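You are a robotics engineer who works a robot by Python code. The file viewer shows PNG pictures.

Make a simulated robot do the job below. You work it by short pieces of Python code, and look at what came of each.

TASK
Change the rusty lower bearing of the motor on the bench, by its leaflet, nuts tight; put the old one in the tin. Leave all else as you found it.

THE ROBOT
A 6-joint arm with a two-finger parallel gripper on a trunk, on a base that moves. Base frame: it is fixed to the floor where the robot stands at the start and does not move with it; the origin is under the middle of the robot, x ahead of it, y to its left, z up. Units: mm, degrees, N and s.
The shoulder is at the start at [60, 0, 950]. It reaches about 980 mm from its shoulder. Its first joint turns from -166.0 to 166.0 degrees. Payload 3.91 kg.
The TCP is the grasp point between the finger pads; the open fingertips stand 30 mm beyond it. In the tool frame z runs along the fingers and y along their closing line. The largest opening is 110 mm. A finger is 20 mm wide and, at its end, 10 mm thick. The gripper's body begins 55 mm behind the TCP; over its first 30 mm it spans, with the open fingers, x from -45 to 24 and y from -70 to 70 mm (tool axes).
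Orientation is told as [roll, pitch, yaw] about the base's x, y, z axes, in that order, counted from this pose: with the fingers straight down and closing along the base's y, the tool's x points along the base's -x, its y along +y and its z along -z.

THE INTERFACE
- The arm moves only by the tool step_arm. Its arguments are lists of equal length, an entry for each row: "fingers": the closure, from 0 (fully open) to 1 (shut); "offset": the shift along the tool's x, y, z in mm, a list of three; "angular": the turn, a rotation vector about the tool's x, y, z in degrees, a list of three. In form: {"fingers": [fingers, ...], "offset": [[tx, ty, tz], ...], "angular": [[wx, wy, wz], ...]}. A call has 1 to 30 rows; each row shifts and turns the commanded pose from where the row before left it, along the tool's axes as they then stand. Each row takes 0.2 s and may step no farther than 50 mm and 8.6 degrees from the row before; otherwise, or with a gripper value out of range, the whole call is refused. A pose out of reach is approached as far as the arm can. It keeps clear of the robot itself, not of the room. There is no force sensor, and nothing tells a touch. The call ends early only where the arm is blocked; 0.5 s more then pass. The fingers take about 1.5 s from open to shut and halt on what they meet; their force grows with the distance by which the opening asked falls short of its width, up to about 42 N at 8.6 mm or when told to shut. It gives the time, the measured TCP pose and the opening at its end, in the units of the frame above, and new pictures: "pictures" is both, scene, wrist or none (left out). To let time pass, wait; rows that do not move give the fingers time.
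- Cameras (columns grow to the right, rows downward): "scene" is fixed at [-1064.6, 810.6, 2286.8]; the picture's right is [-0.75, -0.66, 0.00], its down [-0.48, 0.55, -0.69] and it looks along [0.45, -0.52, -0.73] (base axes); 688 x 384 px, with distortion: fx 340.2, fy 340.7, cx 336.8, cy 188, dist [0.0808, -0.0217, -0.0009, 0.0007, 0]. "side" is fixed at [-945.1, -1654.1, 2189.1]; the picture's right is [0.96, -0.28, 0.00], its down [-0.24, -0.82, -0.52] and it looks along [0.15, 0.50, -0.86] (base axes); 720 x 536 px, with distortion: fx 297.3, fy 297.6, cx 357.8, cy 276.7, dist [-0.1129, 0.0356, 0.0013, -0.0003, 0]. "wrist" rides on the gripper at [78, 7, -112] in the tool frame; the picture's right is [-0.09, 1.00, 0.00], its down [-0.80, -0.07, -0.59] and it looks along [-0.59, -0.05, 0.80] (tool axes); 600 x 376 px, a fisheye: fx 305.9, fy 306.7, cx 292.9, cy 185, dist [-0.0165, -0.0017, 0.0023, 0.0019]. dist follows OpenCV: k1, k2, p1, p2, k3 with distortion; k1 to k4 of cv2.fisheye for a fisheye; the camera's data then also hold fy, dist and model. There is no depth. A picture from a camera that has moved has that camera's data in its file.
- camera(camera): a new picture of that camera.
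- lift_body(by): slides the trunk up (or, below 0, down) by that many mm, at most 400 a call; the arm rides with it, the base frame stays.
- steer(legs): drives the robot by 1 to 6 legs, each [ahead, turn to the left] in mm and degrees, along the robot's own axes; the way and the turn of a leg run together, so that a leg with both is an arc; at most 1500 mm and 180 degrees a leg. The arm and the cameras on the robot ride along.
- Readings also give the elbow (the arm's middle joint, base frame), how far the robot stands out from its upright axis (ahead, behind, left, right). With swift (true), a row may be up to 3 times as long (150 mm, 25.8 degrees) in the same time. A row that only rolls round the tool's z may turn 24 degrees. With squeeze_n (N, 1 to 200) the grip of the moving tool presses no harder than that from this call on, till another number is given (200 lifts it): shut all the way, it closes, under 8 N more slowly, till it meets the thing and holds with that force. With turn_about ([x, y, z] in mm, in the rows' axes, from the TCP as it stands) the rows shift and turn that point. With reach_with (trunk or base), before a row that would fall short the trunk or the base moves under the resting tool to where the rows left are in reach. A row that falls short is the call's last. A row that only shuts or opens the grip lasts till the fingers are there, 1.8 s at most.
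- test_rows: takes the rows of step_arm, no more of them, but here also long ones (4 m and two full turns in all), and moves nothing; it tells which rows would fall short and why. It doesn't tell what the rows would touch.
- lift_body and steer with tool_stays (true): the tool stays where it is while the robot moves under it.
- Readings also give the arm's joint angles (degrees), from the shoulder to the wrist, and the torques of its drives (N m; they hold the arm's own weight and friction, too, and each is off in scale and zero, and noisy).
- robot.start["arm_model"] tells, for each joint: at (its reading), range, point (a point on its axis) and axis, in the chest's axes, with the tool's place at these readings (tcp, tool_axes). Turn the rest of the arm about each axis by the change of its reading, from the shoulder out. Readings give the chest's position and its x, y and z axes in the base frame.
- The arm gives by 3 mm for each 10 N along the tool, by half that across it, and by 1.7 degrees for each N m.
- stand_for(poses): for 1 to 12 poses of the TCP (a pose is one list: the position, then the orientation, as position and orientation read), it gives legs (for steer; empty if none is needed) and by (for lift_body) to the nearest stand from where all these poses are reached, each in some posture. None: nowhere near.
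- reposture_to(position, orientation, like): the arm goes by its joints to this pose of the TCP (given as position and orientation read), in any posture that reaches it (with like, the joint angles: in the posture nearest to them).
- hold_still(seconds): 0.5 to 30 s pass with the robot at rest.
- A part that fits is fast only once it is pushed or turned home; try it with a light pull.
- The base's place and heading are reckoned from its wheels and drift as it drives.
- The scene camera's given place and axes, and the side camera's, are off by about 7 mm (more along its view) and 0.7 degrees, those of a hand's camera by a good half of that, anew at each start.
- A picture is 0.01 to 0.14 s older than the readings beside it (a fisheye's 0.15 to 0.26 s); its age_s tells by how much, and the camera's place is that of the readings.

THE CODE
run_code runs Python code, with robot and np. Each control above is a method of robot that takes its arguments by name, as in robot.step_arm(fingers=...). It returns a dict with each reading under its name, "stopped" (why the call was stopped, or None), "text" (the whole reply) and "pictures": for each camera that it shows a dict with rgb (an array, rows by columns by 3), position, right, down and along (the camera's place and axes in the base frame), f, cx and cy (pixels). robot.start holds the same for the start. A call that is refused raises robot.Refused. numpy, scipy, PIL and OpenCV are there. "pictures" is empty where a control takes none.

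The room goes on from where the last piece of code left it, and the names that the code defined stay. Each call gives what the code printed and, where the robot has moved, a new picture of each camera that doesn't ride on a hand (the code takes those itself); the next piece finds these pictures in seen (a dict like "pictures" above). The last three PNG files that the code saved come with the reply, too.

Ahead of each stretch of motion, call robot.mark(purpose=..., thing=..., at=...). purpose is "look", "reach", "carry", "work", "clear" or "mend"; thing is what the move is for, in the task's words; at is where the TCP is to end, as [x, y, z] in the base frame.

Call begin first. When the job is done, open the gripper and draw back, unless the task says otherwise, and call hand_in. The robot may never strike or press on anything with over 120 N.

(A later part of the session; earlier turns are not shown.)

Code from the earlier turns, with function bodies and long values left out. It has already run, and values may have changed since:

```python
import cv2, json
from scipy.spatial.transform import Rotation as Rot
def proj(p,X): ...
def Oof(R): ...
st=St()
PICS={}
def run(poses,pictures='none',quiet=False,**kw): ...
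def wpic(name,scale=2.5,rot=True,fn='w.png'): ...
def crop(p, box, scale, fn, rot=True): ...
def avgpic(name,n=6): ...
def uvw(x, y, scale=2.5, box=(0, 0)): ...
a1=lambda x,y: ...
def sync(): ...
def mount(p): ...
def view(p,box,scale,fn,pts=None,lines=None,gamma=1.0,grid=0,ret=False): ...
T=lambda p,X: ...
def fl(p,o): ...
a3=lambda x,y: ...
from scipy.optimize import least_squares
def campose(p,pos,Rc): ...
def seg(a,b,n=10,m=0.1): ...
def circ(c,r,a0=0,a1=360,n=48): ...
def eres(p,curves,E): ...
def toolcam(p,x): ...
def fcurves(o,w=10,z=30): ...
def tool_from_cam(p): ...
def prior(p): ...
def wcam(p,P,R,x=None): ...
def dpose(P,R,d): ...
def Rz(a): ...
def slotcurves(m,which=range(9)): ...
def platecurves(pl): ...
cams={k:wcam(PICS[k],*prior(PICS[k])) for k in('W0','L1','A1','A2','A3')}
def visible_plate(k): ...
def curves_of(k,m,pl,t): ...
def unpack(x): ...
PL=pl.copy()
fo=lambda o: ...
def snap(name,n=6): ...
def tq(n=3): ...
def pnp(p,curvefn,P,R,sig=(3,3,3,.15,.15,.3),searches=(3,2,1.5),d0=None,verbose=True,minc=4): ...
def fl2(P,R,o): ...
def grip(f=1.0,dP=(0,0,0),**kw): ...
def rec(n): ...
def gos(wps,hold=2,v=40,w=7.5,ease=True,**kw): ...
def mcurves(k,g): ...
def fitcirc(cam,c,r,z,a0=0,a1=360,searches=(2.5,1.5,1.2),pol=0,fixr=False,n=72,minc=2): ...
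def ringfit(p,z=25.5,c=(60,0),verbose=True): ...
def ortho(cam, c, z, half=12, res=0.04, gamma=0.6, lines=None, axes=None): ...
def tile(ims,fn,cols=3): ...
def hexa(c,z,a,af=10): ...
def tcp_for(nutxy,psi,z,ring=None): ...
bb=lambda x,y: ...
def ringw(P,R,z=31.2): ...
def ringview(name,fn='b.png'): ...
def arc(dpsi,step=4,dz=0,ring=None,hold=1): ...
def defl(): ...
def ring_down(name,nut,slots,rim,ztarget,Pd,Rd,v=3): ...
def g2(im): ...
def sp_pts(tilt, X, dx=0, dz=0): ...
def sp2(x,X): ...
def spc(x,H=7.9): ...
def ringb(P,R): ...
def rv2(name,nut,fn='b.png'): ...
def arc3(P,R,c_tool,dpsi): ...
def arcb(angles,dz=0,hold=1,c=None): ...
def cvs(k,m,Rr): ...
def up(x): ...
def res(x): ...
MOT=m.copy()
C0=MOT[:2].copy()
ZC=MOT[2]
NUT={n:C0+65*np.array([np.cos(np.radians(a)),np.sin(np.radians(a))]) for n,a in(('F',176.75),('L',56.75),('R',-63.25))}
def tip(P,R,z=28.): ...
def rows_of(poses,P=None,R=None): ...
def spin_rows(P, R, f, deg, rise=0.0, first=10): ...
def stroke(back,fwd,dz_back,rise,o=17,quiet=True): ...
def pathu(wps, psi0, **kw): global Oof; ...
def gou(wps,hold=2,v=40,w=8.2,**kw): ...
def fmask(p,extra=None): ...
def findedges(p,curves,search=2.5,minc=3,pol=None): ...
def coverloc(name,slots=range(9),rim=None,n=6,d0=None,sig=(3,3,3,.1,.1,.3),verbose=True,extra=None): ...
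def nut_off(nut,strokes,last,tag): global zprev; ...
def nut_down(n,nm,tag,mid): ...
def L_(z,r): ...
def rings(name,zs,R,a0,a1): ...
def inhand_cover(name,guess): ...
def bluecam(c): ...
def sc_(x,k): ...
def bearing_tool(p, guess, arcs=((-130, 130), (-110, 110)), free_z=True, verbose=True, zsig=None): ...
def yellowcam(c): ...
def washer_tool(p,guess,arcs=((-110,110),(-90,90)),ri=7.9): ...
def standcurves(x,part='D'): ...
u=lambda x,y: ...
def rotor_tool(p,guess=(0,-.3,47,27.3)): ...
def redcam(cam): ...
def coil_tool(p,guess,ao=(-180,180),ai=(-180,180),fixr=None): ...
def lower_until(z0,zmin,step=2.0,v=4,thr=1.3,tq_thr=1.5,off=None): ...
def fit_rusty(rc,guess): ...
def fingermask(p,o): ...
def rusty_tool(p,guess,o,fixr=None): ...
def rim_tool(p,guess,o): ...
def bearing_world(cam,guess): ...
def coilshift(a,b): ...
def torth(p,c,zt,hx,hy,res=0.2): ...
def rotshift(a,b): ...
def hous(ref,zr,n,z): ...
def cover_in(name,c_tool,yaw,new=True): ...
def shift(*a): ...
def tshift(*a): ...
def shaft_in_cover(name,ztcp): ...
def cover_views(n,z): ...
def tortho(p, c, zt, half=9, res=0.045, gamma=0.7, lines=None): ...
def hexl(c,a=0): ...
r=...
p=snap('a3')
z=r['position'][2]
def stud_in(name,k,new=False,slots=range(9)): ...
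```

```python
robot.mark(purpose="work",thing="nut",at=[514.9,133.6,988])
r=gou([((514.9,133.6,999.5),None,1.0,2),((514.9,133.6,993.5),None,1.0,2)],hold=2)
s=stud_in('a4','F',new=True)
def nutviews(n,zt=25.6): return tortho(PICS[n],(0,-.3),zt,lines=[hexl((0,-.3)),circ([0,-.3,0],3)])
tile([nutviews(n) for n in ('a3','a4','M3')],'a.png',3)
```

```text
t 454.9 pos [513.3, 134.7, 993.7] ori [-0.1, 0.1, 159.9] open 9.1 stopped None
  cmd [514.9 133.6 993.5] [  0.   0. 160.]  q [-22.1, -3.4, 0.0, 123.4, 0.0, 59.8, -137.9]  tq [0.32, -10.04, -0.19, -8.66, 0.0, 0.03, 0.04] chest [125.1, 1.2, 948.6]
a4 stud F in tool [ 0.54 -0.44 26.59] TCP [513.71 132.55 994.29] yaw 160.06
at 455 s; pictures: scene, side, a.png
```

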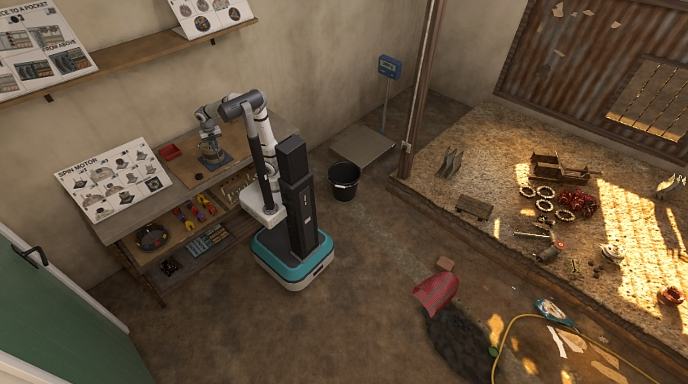

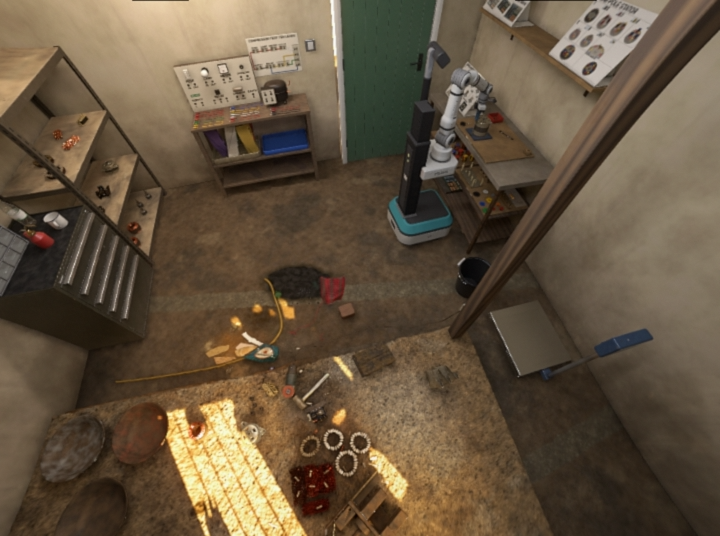

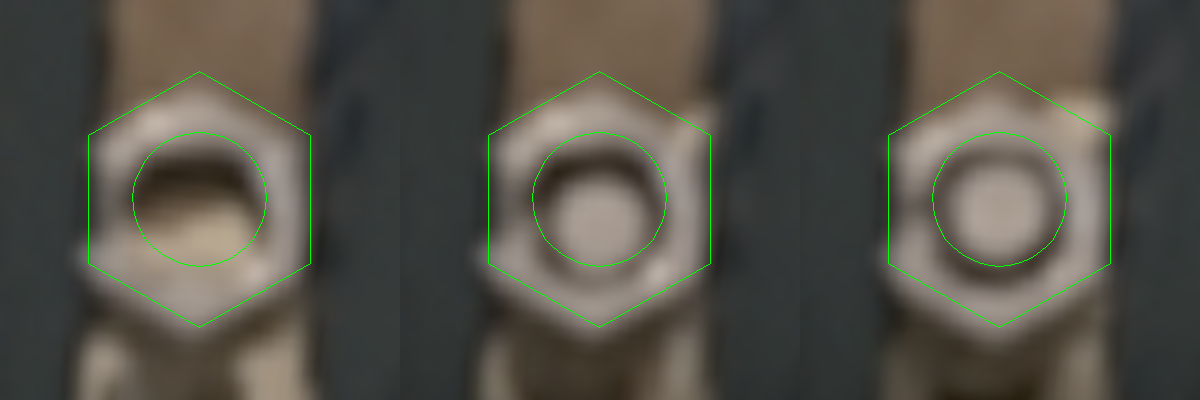

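```python
r=gou([((514.9,133.6,990.4),None,1.0,1.5)],hold=2); s=stud_in('a5','F',new=True)
ps=spin_rows(st.P,st.R,1.0,-300,rise=-0.83); ps+=[ps[-1]]*2
r=run(ps); s=stud_in('a6','F',new=True)
tile([nutviews(n) for n in ('a4','a5','a6')],'a.png',3)
```

```text
t 456.2 pos [513.1, 134.3, 991.8] ori [-0.1, 0.2, 159.9] open 9.1 stopped None
  cmd [514.9 133.6 990.4] [  0.   0. 160.]  q [-22.1, -3.2, 0.0, 123.6, 0.0, 59.5, -137.8]  tq [-0.05, -9.73, -0.29, -7.81, 0.2, 0.23, 0.04] chest [125.1, 1.2, 948.7]
a5 stud F in tool [ 0.17 -0.29 24.23] TCP [514.08 132.58 991.93] yaw 160.05
t 459.5 pos [513.1, 133.2, 990.8] ori [0.1, -0.1, -140.1] open 9.1 stopped None
  cmd [514.9  133.6  989.57] [   0.    0. -140.]  q [-22.1, -3.0, 0.0, 123.5, -0.1, 59.6, 162.2]  tq [0.35, -8.55, -0.13, -7.71, 0.15, 0.27, 0.0] chest [125.0, 1.2, 948.7]
a6 stud F in tool [ 0.17 -0.28 23.52] TCP [514.48 132.54 991.22] yaw -139.48
at 460 s; pictures: scene, side, a.png
```

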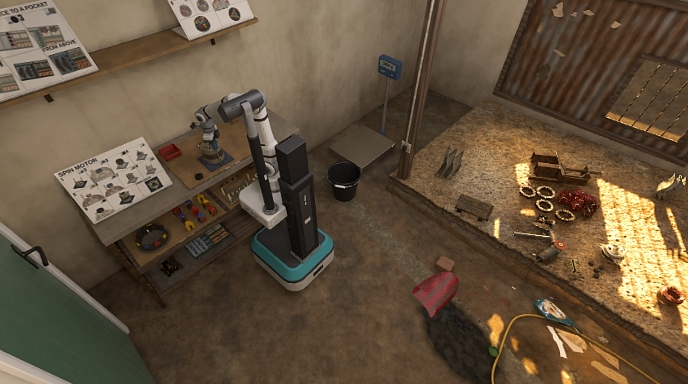

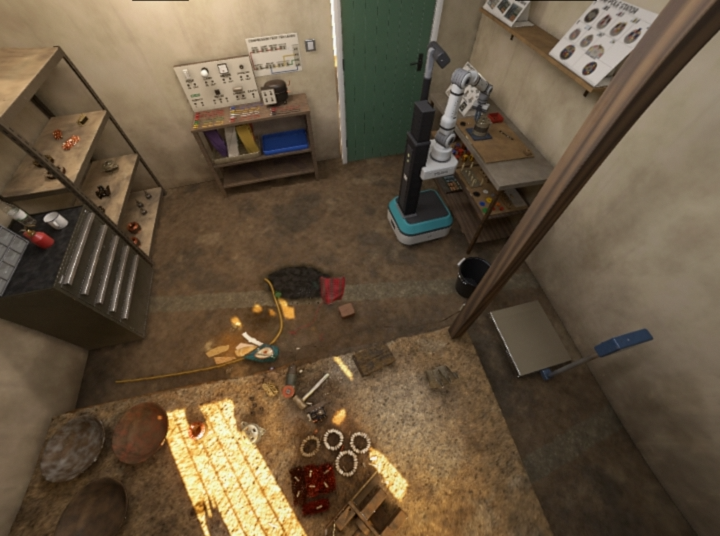

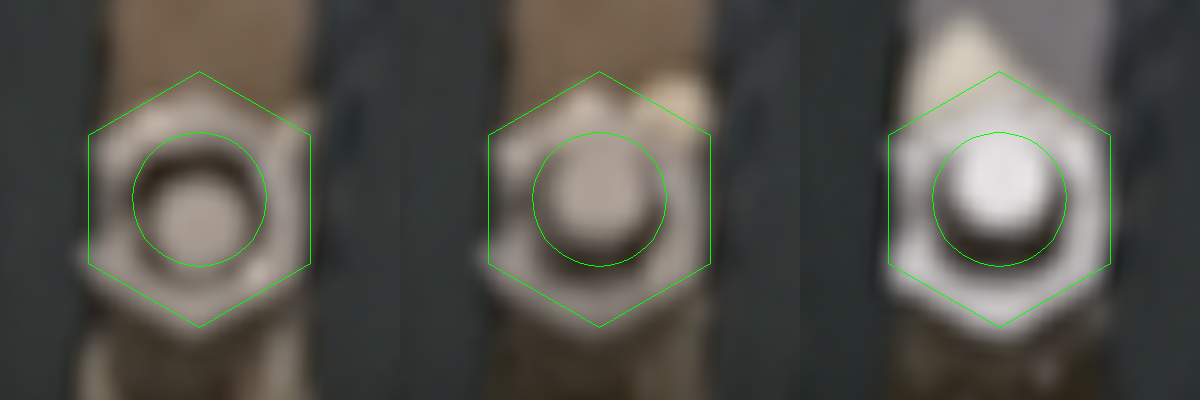

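```python
for i in range(3):
    r=stroke(-300,-300,0.7 if i==0 else 0.0,-0.83)
    if r['stopped'] or r['opening']>9.8: break
    s=stud_in('a%d'%(7+i),'F',new=True)
tile([nutviews(n) for n in ('a7','a8','a9')],'a.png',3)
```

```text
open 9.2 9.1 pos [513.4, 133.8, 989.1] cmd z 989.44 tq [-0.77, -9.97, -0.09, -9.84, 0.34, -0.6, 0.02]
a7 stud F in tool [ 0.58 -0.24 22.2 ] TCP [514.18 132.28 989.9 ] yaw -139.54
open 9.1 9.1 pos [512.7, 132.9, 989.9] cmd z 988.61 tq [-0.25, -10.25, -0.22, -8.78, 0.1, 0.07, 0.06]
a8 stud F in tool [ 0.25 -0.22 21.44] TCP [514.31 132.51 989.14] yaw -139.44
open 9.1 9.1 pos [514.5, 133.1, 989.1] cmd z 987.78 tq [-0.15, -10.59, -0.24, -8.49, 0.07, -0.19, -0.01]
a9 stud F in tool [ 0.63 -0.26 21.06] TCP [514.13 132.23 988.76] yaw -139.43
at 483 s; pictures: scene, side, a.png
```

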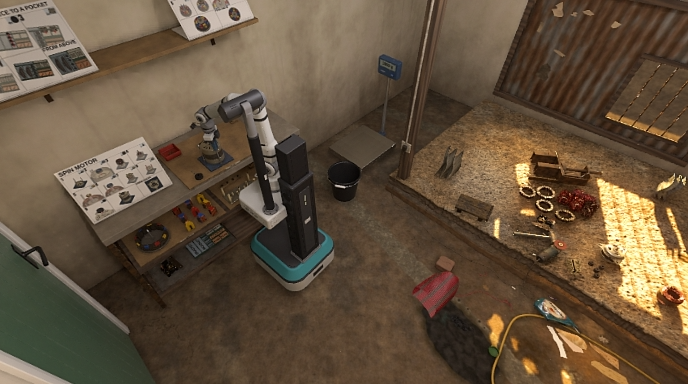

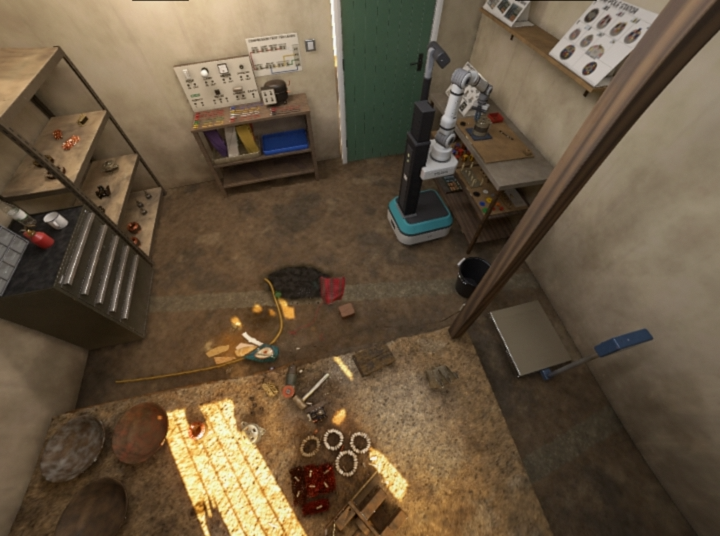

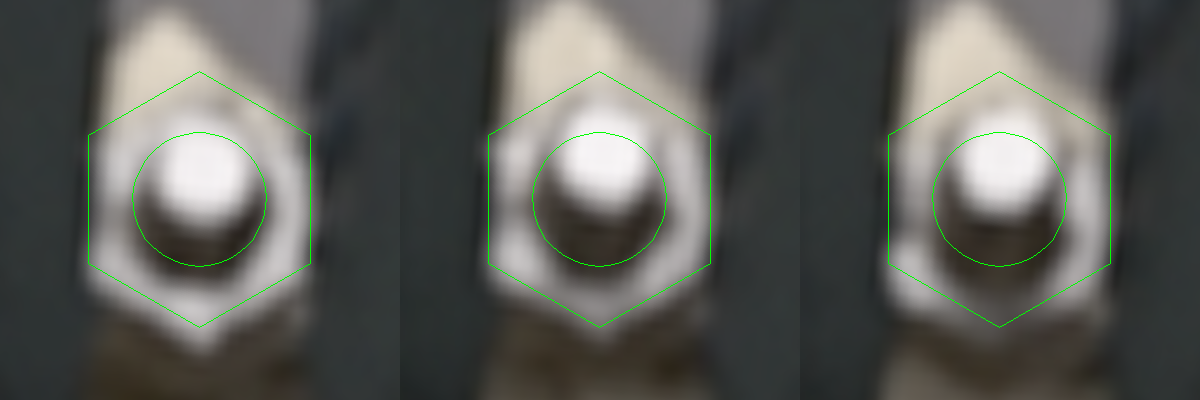

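```python
def rewind(deg=300,dz=0.0,o=17):
    ps=[(st.P.copy(),st.R.copy(),fo(o))]+spin_rows(st.P,st.R,fo(o),deg,rise=dz)
    ps.append(ps[-1]); ps.append((ps[-1][0],ps[-1][1],1.0))
    return run(ps,quiet=True)
def snug(maxdeg=300,step=20,n=2):
    a=0; o0=st.last['opening']
    while a<maxdeg-1:
        ps=[]; R=st.R.copy()
        for i in range(n):
            d=min(step,maxdeg-a)
            if d<=0: break
            a+=d; R=R@Rot.from_euler('z',d,degrees=True).as_matrix(); ps.append((st.P.copy(),R,1.0))
        r=run(ps,quiet=True); lag=(r['orientation'][2]-Oof(st.R)[2]+180)%360-180
        print('turned',a,'open',r['opening'],'lag',round(lag,1),'tq7',r['joint torques'][6],'z',r['position'][2])
        if r['stopped'] or r['opening']>o0+0.35 or abs(r['joint torques'][6])>0.2: return a,True
    return a,False
r=rewind(300,dz=-0.1); print(r['opening'],r['position'])
print(snug())
s=stud_in('a10','F',new=True); tile([nutviews(n) for n in ('a9','a10','M2')],'a.png',3)
```

```text
9.1 [513.0, 133.2, 987.7]
turned 40 open 9.1 lag -0.1 tq7 0.07 z 987.6
turned 80 open 9.1 lag -0.0 tq7 0.04 z 987.5
turned 120 open 9.1 lag -0.0 tq7 0.06 z 987.4
turned 160 open 9.1 lag -0.1 tq7 0.09 z 986.9
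turned 200 open 9.1 lag 0.1 tq7 0.06 z 986.8
turned 240 open 9.1 lag 0.1 tq7 0.05 z 987.3
turned 280 open 9.1 lag 0.1 tq7 0.1 z 987.3
turned 300 open 9.1 lag 0.2 tq7 0.11 z 986.4
(300, False)
a10 stud F in tool [-0.36 -0.76 19.53] TCP [515.53 132.55 987.21] yaw -139.39
at 494 s; pictures: scene, side, a.png
```

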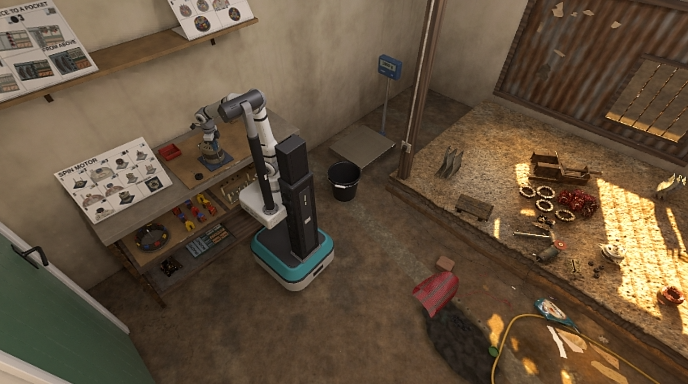

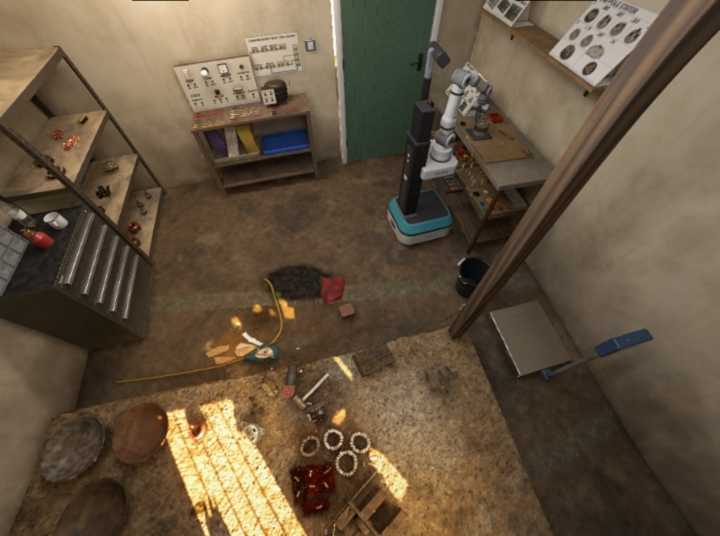

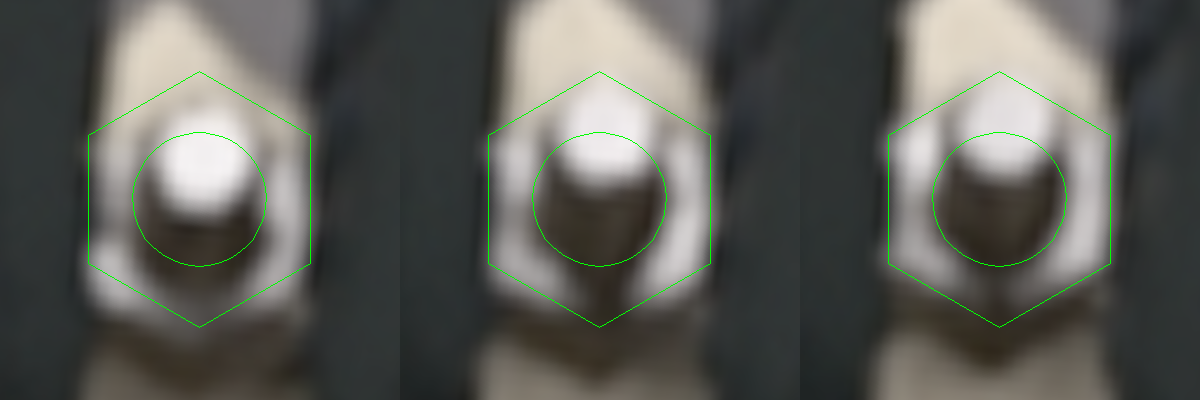

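```python
r=rewind(120,dz=0.4); print(r['opening'],r['position'],r['joint torques'])
print(snug(120,step=15,n=1))
s=stud_in('a11','F',new=True); tile([nutviews(n) for n in ('a10','a11','M2')],'a.png',3); print(Oof(st.R))
```

```text
9.1 [513.5, 133.3, 989.4] [-0.64, -10.16, -0.11, -8.71, 0.14, -0.16, 0.11]
turned 15 open 9.1 lag 0.4 tq7 0.14 z 989.4
turned 30 open 9.1 lag 0.7 tq7 0.21 z 989.4
(30, True)
a11 stud F in tool [ 0.57 -1.42 18.71] TCP [515.8  133.39 986.42] yaw -45.82
[  0.   0. -50.]
at 498 s; pictures: scene, side, a.png
```

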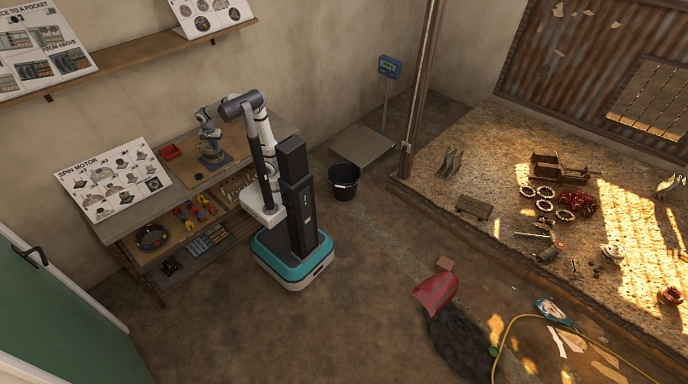

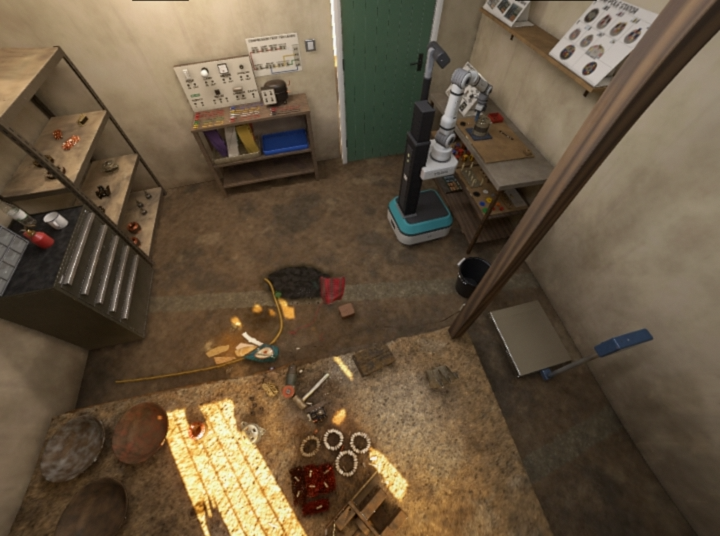

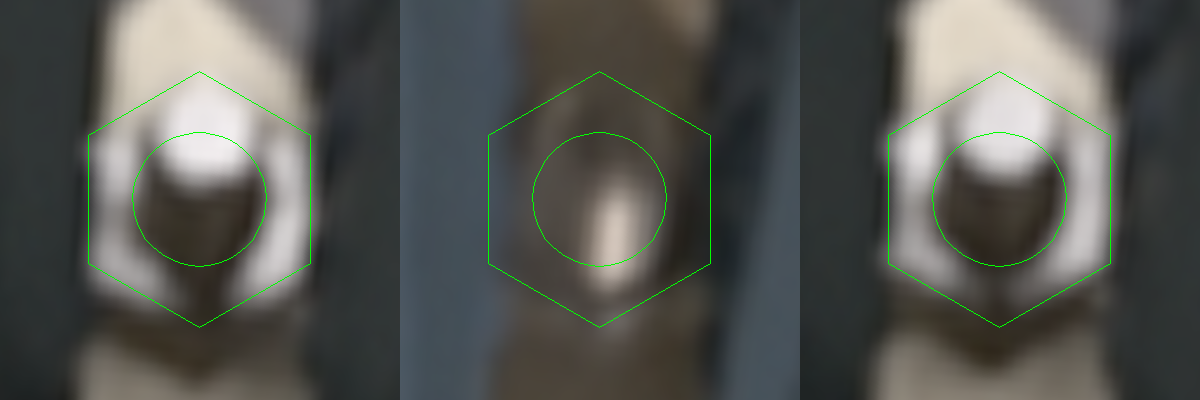

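```python
def snug2(maxdeg,step=12,tq=0.42,n=1):
    a=0; o0=9.15
    while a<maxdeg-1:
        ps=[]; R=st.R.copy()
        for i in range(n):
            d=min(step,maxdeg-a)
            if d<=0: break
            a+=d; R=R@Rot.from_euler('z',d,degrees=True).as_matrix(); ps.append((st.P.copy(),R,1.0))
        r=run(ps,quiet=True); lag=(r['orientation'][2]-Oof(st.R)[2]+180)%360-180
        print('turned',a,'yaw',r['orientation'][2],'open',r['opening'],'lag',round(lag,1),'tq7',r['joint torques'][6],'z',r['position'][2])
        if r['stopped'] or r['opening']>o0+0.4 or abs(r['joint torques'][6])>tq: return a,True
    return a,False
print(snug2(48)); p=snap('a12'); view(p,(280,195,345,260),10,'a.png',gamma=.6)
```

```text
turned 12 yaw -61.4 open 9.2 lag 0.6 tq7 0.26 z 989.4
turned 24 yaw -73.4 open 9.1 lag 0.6 tq7 0.27 z 989.3
turned 36 yaw -85.5 open 9.8 lag 0.5 tq7 0.14 z 988.2
(36, True)
at 499 s; pictures: scene, side, a.png
```

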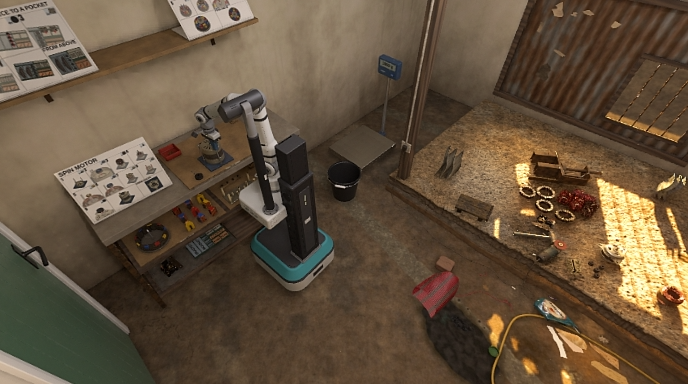

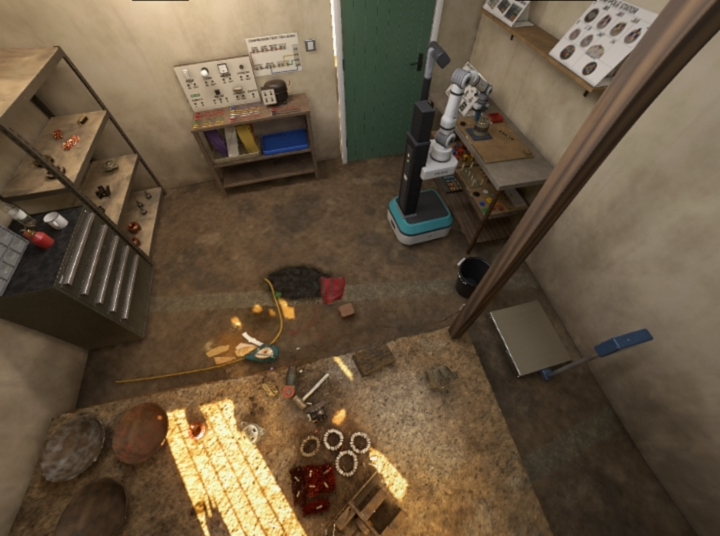

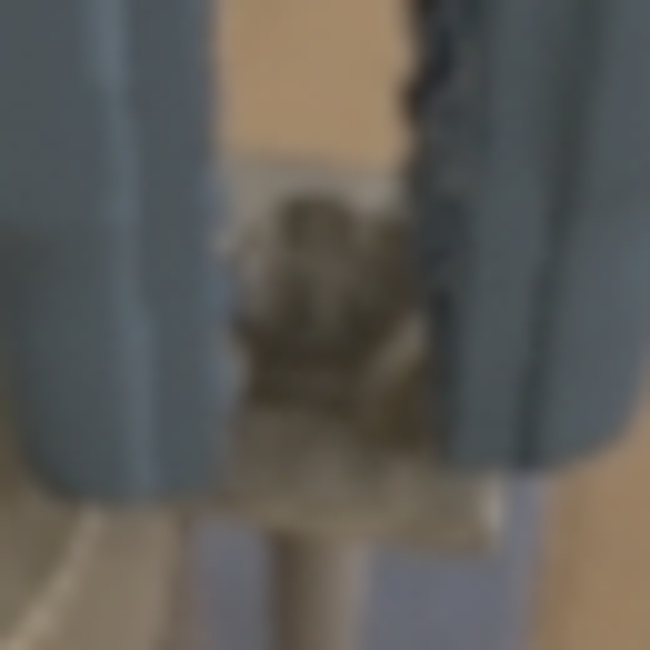

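```python
robot.mark(purpose="clear",thing="nut",at=[514.9,133.6,1012])
r=run([(st.P.copy(),st.R.copy(),fo(20))]*2,quiet=True); p=snap('a13')
r=gou([((514.9,133.6,1014),(0,0,-80),fo(20),20)],hold=0,quiet=True)
robot.mark(purpose="reach",thing="nut",at=[596,285.5,862])
r=gou([((588,268,1014),(0,0,-20),fo(22),30),((596,285.5,960),(0,0,0),fo(22),36),((596,285.5,876),(0,0,0),fo(22),28)],hold=3)
p=snap('b1'); z=r['position'][2]
tile([nutviews('a13'),nutviews('b1',z-837.1),nutviews('b1',876.9-837.1)],'a.png',3)
```

```text
t 504.8 pos [593.4, 285.8, 877.3] ori [-0.1, -0.1, -0.3] open 20.8 stopped None
  cmd [596.  285.5 876. ] [0. 0. 0.]  q [-35.1, 24.0, 0.0, 107.6, -0.3, 48.4, 35.4]  tq [0.16, -22.12, 0.02, -7.84, 0.06, 0.1, 0.05] chest [125.2, 1.2, 948.6]
at 505 s; pictures: scene, side, a.png
```

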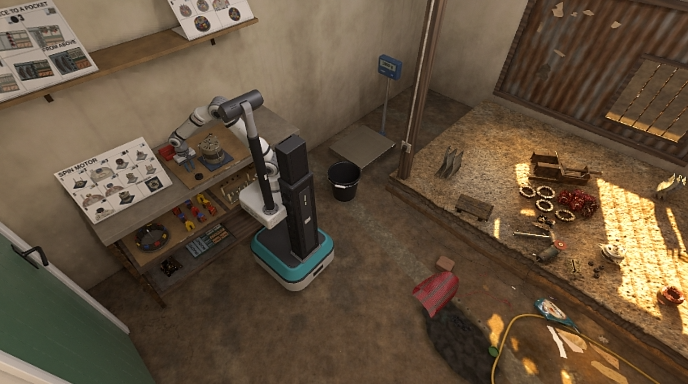

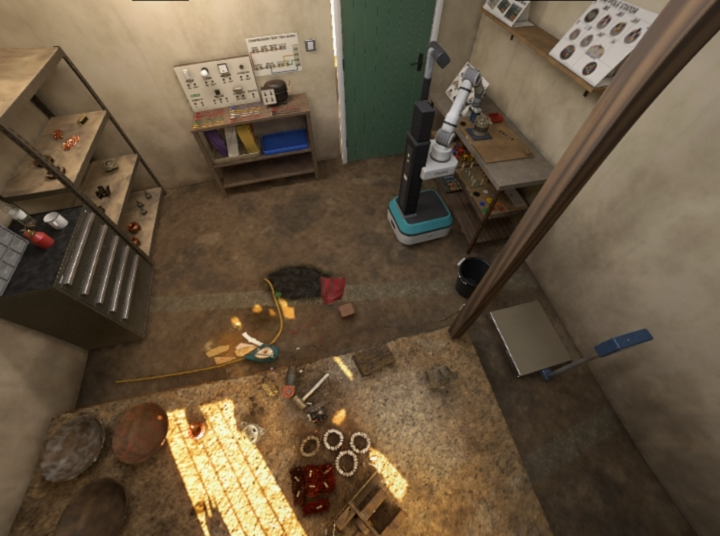

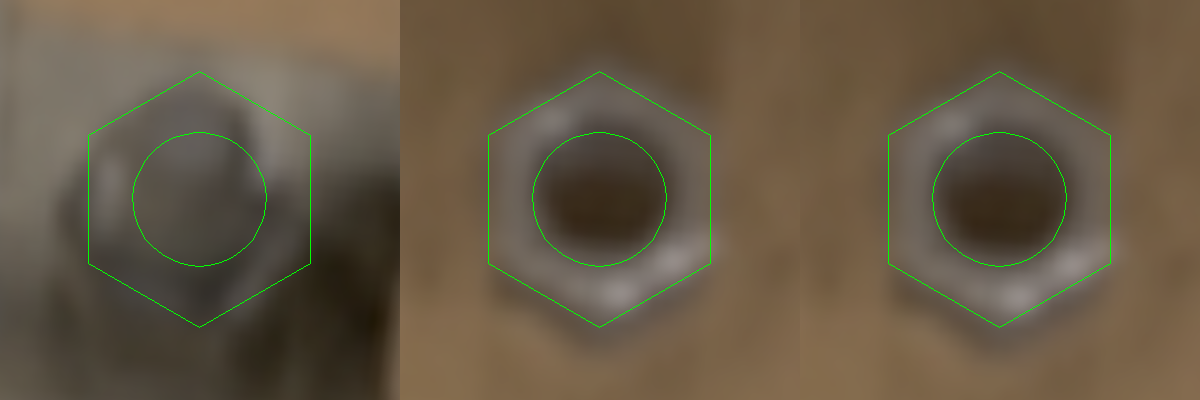

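```python
r=gou([((596.2,285.3,862.0),None,fo(19),6)],hold=1,quiet=True)
r=grip(1.0); r=run([(st.P,st.R,1.0)],quiet=True); p=snap('b2')
if 8.8<r['opening']<9.6:
    robot.mark(purpose="carry",thing="nut",at=[616.2,184.3,992])
    r=gou([((596.2,285.3,925),(0,0,14),1.0,30),((600,268,1010),(0,0,70),1.0,26),((614,192,1012),(0,0,148),1.0,26),((616.0,184.3,1001.5),(0,0,160),1.0,8)],hold=3)
    s=stud_in('b3','L',new=True)
    for n in ('J2','J3'): stud_in(n,'L')
    tile([nutviews(n) for n in ('b2','b3','J3')],'a.png',3); view(PICS['b3'],(0,0,600,376),2,'b.png',gamma=.7)
```

```text
t 506.8 pos [594.1, 286.4, 862.5] ori [-0.3, -0.1, 0.3] open 9.1 stopped None
  cmd [596.2 285.3 862. ] [0. 0. 0.]  q [-34.9, 25.3, 0.0, 108.2, -0.3, 46.6, 34.8]  tq [0.19, -21.83, -0.1, -7.61, 0.05, 0.05, 0.07] chest [125.1, 1.2, 948.6]
t 512.2 pos [615.6, 185.2, 1001.0] ori [0.0, 0.2, 160.1] open 9.1 stopped None
  cmd [ 616.   184.3 1001.5] [  0.   0. 160.]  q [-23.3, 11.6, 0.0, 104.2, -0.1, 64.1, -136.6]  tq [0.19, -17.3, 0.01, -9.13, 0.02, 0.03, 0.04] chest [125.1, 1.2, 948.6]
b3 stud L in tool [-1.77  1.69 31.28] TCP [618.24 184.53 998.89] yaw 159.97
J2 stud L in tool [-0.9  -0.45 20.71] TCP [615.91 183.71 988.41] yaw -139.79
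J3 stud L in tool [-0.17 -0.03 26.57] TCP [615.   183.41 994.27] yaw 160.04
at 512 s; pictures: scene, side, a.png, b.png
```

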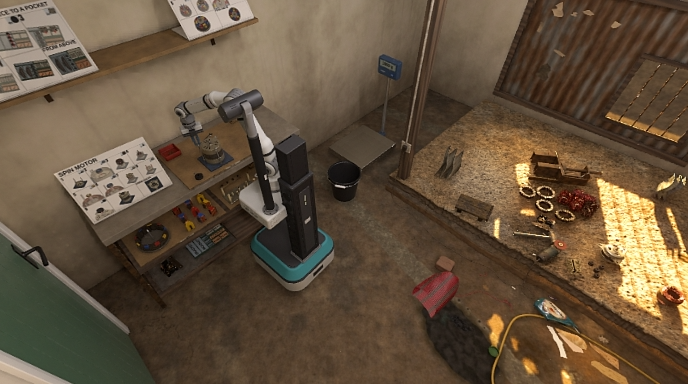

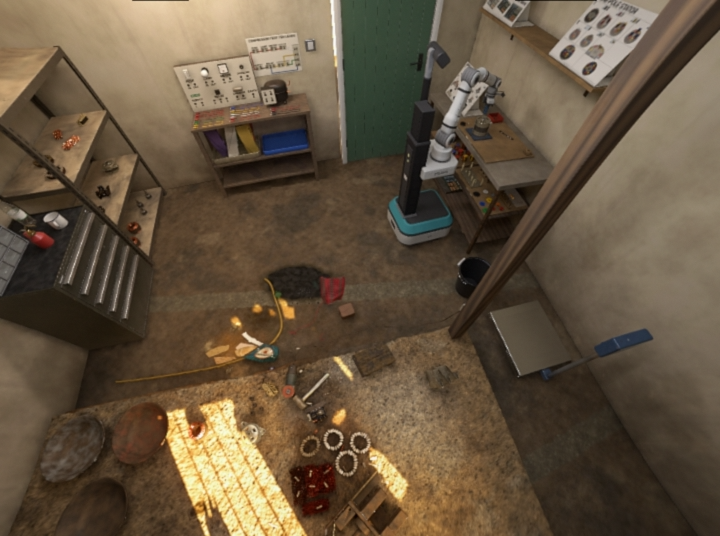

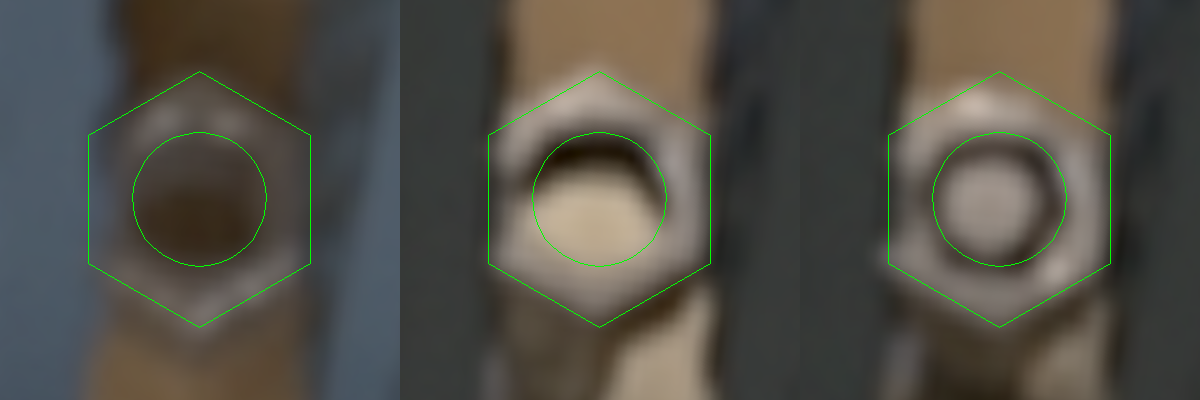

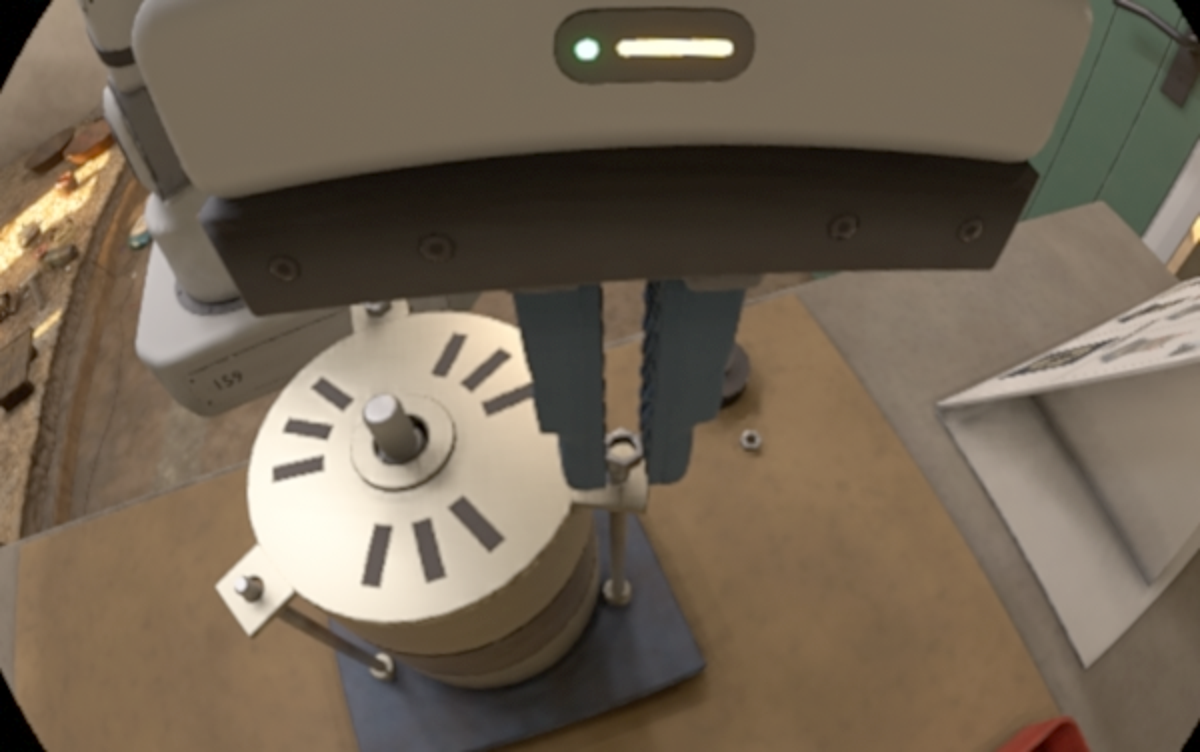

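```python
def stud_in(name,k,new=False,slots=range(9),quiet=False):
    p=snap(name,6) if new else PICS[name]; P,R=prior(p); p['mask']=fmask(p); p.pop('_f',None)
    C=slotcurves(MOT,slots); best=None
    for d0 in ([0,0,0],[1.2,0,0],[-1.2,0,0],[0,1.2,0],[0,-1.2,0]):
        Pd,Rd=pnp(p,C,P,R,sig=(3,3,1.0,.1,.1,.3),verbose=False,d0=list(d0)+[0,0,0],searches=(3,2,1.5,1.2))
        cam=wcam(p,Pd,Rd); E=findedges(cam,C,search=1.5,minc=4); e=eres(cam,C,E); sc=np.sum(np.exp(-(e/.4)**2))
        if best is None or sc>best[0]: best=(sc,Pd,Rd,np.std(e),len(e))
    sc,Pd,Rd,rms,n=best
    s=Rd.T@(np.r_[NUT[k][:2],967.7]-Pd); p['P']=Pd;p['R']=Rd; cams[name]=wcam(p,Pd,Rd)
    if not quiet: print(name,'stud',k,'in tool',s.round(2),'TCP',Pd.round(2),'yaw',round(Oof(Rd)[2],2),'rms',round(rms,2),n,round(sc))
    return s
for n in ('J3','b3'): s=stud_in(n,'L')
view(cams['b3'],(100,140,360,330),5,'a.png',gamma=.8,lines=slotcurves(MOT)+[circ([*NUT[k][:2],967.7],2.1) for k in 'FLR']+[circ([*NUT[k][:2],ZC],4) for k in 'FLR'])
```

```text
J3 stud L in tool [-0.14 -0.05 26.48] TCP [614.98 183.4  994.19] yaw 160.04 rms 0.13 166 142
b3 stud L in tool [-1.83  1.73 31.44] TCP [618.28 184.54 999.05] yaw 159.97 rms 0.14 170 141
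at 512 s; pictures: a.png
```

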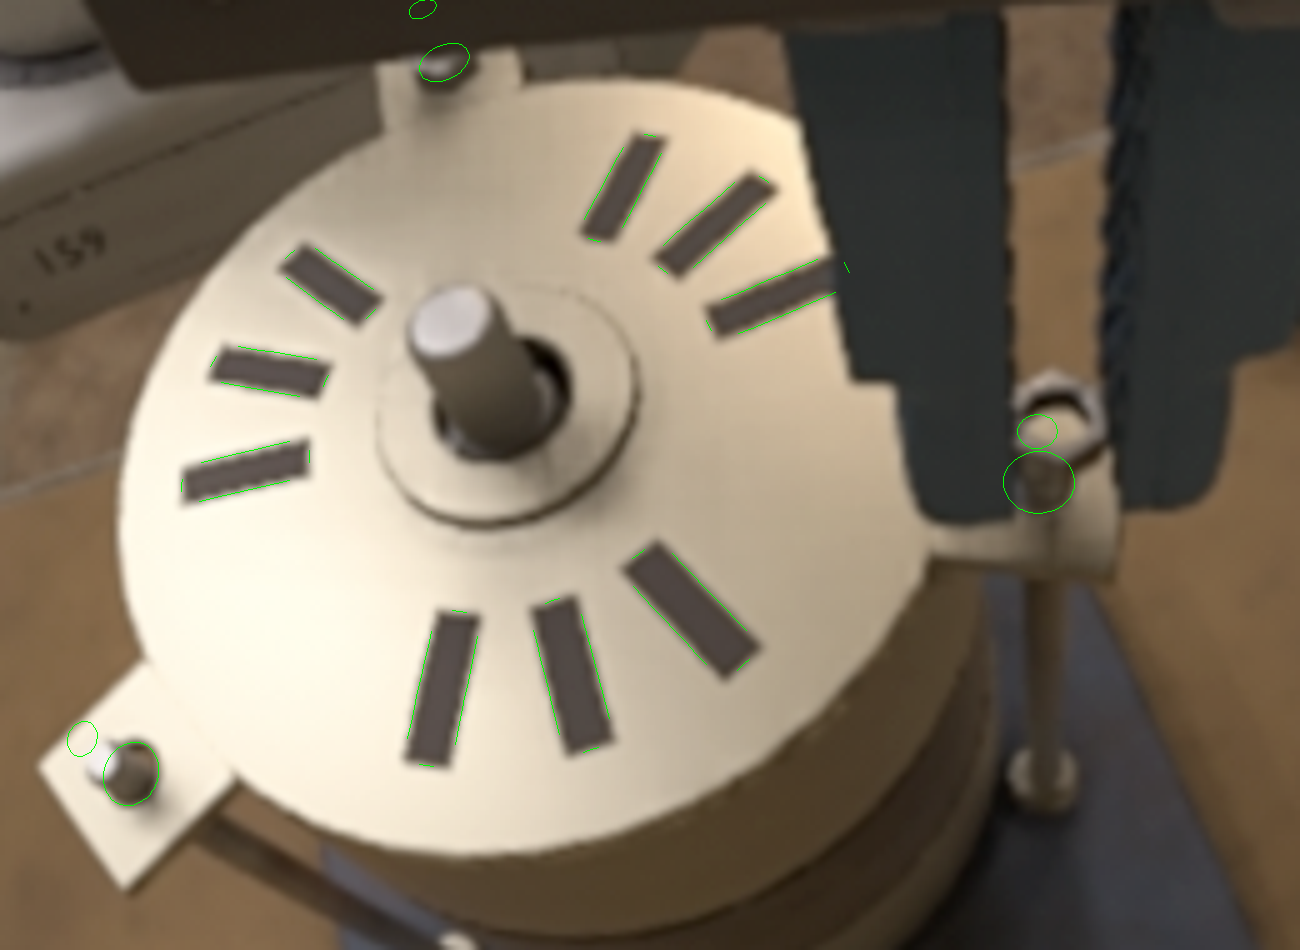

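```python
def cover_pose(name,usePlate=True,verbose=True):
    p=PICS[name]; P,R=prior(p); p['mask']=fmask(p); p.pop('_f',None)
    Pw,Rw=P,R
    C=slotcurves(MOT)+[]
    Pd,Rd=pnp(p,C,p.get('P',P),p.get('R',R),sig=(5,5,5,5,5,3),verbose=False,searches=(2,1.5,1.2,1.2))
    # cover frame -> world
    Rcw=Rw@Rd.T; f=lambda X:Pw+Rcw@(np.array(X,float)-Pd)
    n=Rcw[:,2]
    if verbose: print(name,'tilt',round(np.degrees(np.arccos(n[2])),2),'toward',round(np.degrees(np.arctan2(n[1],n[0]))),'centre',(f([*C0,ZC])-[*C0,ZC]).round(2),'ears dz',{k:round(f([*NUT[k][:2],ZC])[2]-ZC,2) for k in 'FLR'})
    return f,wcam(p,Pw,Rw),wcam(p,Pd,Rd)
for n in ('J3','a4','a6','a8','a9','a10','b3'): f,cw,cc=cover_pose(n)
view(cw,(100,140,360,376),4.5,'a.png',gamma=.8,lines=platecurves(PL)+[circ([*NUT[k][:2],967.7],2.1) for k in 'FLR']+[circ([*C0,919.5],55.2),circ([*C0,878.5],55.2)])
view(PICS['J3'],(100,140,360,376),4.5,'b.png',gamma=.8)
```

```text
J3 tilt 0.56 toward -164 centre [ 1.14  0.71 -0.46] ears dz {'F': np.float64(-1.06), 'L': np.float64(0.02), 'R': np.float64(-0.34)}
a4 tilt 0.26 toward -28 centre [ 0.65  0.89 -0.83] ears dz {'F': np.float64(-0.56), 'L': np.float64(-0.86), 'R': np.float64(-1.07)}
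a6 tilt 0.12 toward 87 centre [-0.86  0.09 -0.48] ears dz {'F': np.float64(-0.48), 'L': np.float64(-0.6), 'R': np.float64(-0.36)}
a8 tilt 0.06 toward 172 centre [-0.33  0.16 -0.49] ears dz {'F': np.float64(-0.56), 'L': np.float64(-0.46), 'R': np.float64(-0.45)}
a9 tilt 0.06 toward -126 centre [ 0.39  0.06 -0.01] ears dz {'F': np.float64(-0.04), 'L': np.float64(0.07), 'R': np.float64(-0.04)}
a10 tilt 1.33 toward -172 centre [-1.21 -0.04  0.34] ears dz {'F': np.float64(-1.14), 'L': np.float64(1.33), 'R': np.float64(0.82)}
b3 tilt 2.46 toward -175 centre [-0.16  0.8   1.1 ] ears dz {'F': np.float64(-1.67), 'L': np.float64(2.82), 'R': np.float64(2.15)}
at 512 s; pictures: a.png, b.png
```

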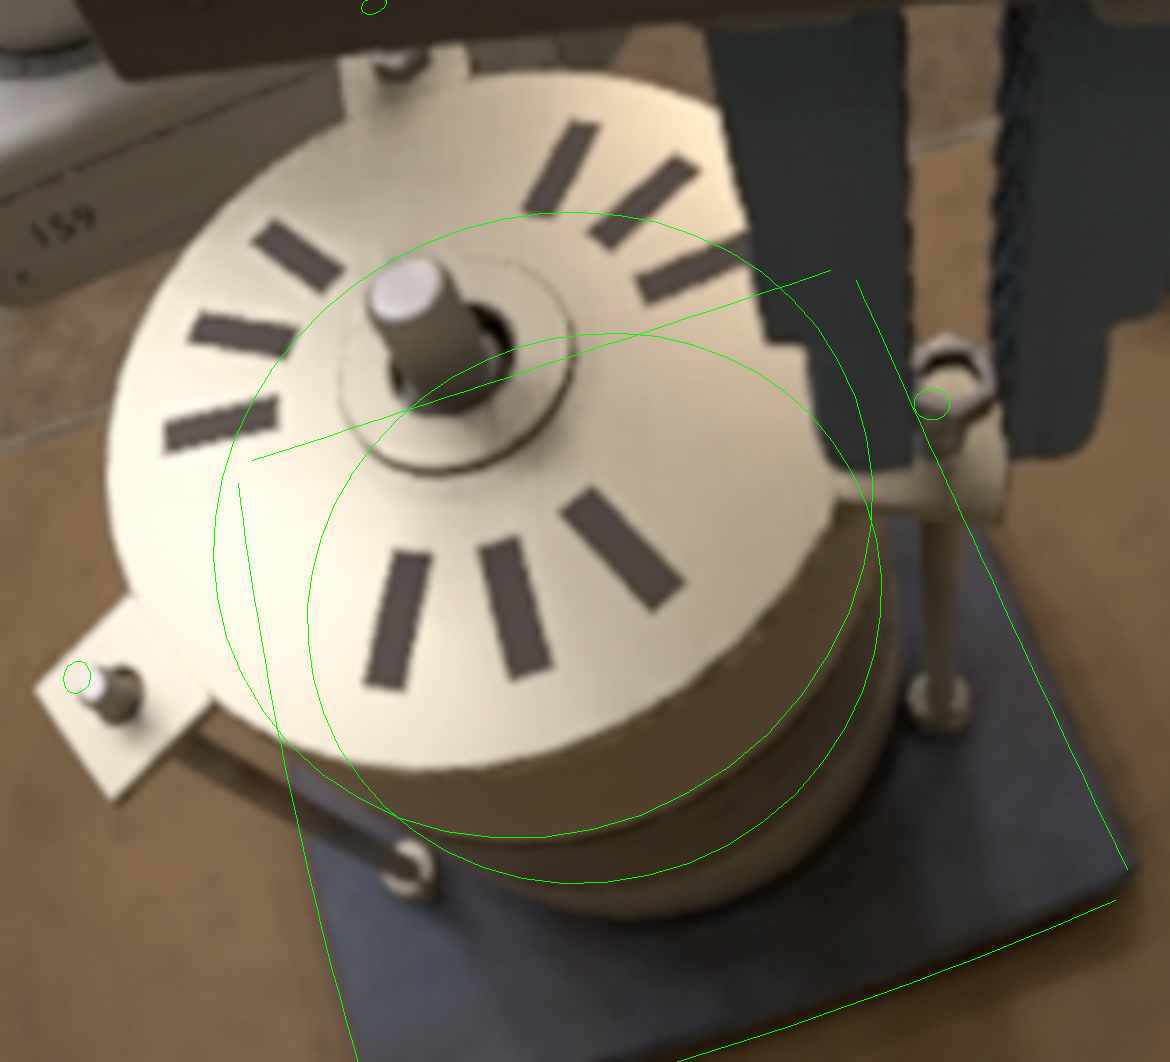

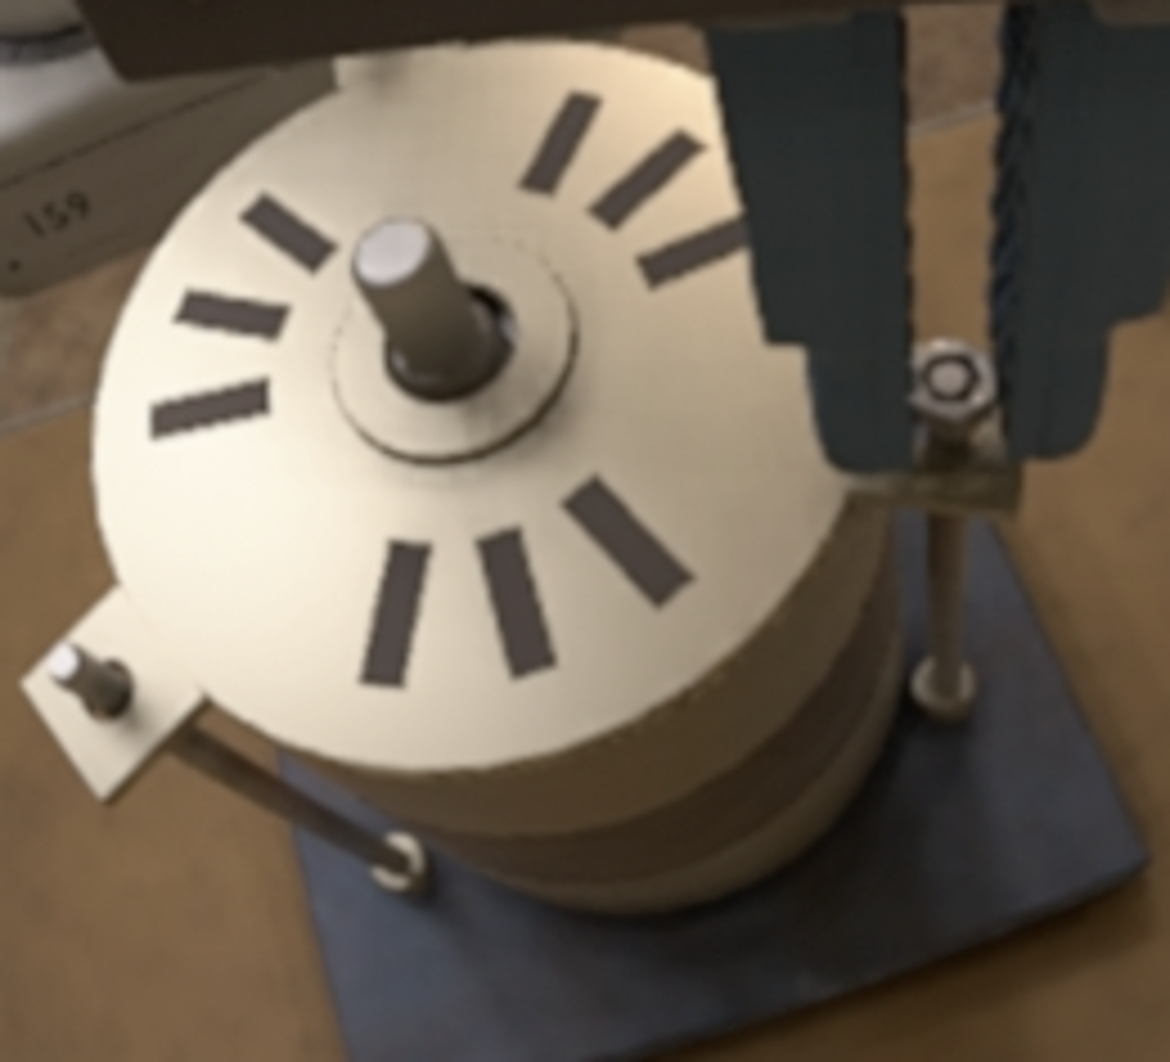

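```python
def match_pose(name,ref,feats,sig=(2,2,.7,.12,.12,.25)):
    p=PICS[name]; q=PICS[ref]; P,R=prior(p); cr=wcam(q,q['P'],q['R']); cn=wcam(p,P,R); X=[];U=[]
    for c,h in feats:
        c=np.array(c,float); f=lambda cam:np.array(ortho(cam,c[:2],c[2],half=h,res=h/40,gamma=1).convert('L'),np.float32)
        w=np.eye(2,3,dtype=np.float32)
        try: cc,w=cv2.findTransformECC(f(cr),f(cn),w,cv2.MOTION_TRANSLATION,(3,200,1e-6),None,5)
        except cv2.error: print('fail',c); continue
        d=np.array([-w[1,2],-w[0,2],0])*h/40; print('  feat',c.round(1),d[:2].round(2),round(cc,3))
        if cc>0.85: X.append(c);U.append(proj(cn,(c+d)[None]).reshape(2))
    X=np.array(X);U=np.array(U)
    f=least_squares(lambda d:np.r_[((proj(wcam(p,*dpose(P,R,d)),X)-U)/.25).ravel(),d/np.array(sig)],np.zeros(6),loss='soft_l1')
    Pd,Rd=dpose(P,R,f.x); print(name,'TCP',Pd.round(2),Oof(Rd).round(2),'res',(f.fun[:-6]*.25).round(2)); return Pd,Rd
pc=np.array([PL[0],PL[1],PL[2]])+Rz(PL[3])@[PL[4],PL[5],0]
Pd,Rd=match_pose('b3','J3',[([*NUT['L'][:2],846],8),([*NUT['R'][:2],846],8),([*NUT['R'][:2],967.7],2.8),(pc,10)])
print('stud L in tool',Rd.T@(np.r_[NUT['L'][:2],967.7]-Pd))
tile([tortho(PICS['b3'],(0,-.3),1001.2-z,lines=[circ([0,-.3,0],3)]) for z in (967.7,960,940)]+[tortho(PICS['J3'],(0,-.3),994.2-z,lines=[circ([0,-.3,0],3)]) for z in (967.7,960,940)],'a.png',3)
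```

```text
feat [615.  183.5 846. ] [1.42 0.68] 0.965
  feat [608.6  71.1 846. ] [1.11 1.18] 0.992
fail [608.58  71.1  967.7 ]
  feat [667.2 203.8 833.2] [1.03 0.35] 0.972
b3 TCP [ 615.18  184.47 1002.  ] [ -0.03   0.21 160.09] res [ 0.09  0.11  0.09 -0.04 -0.19 -0.04]
stud L in tool [-0.01  1.01 34.3 ]
at 512 s; pictures: a.png
```

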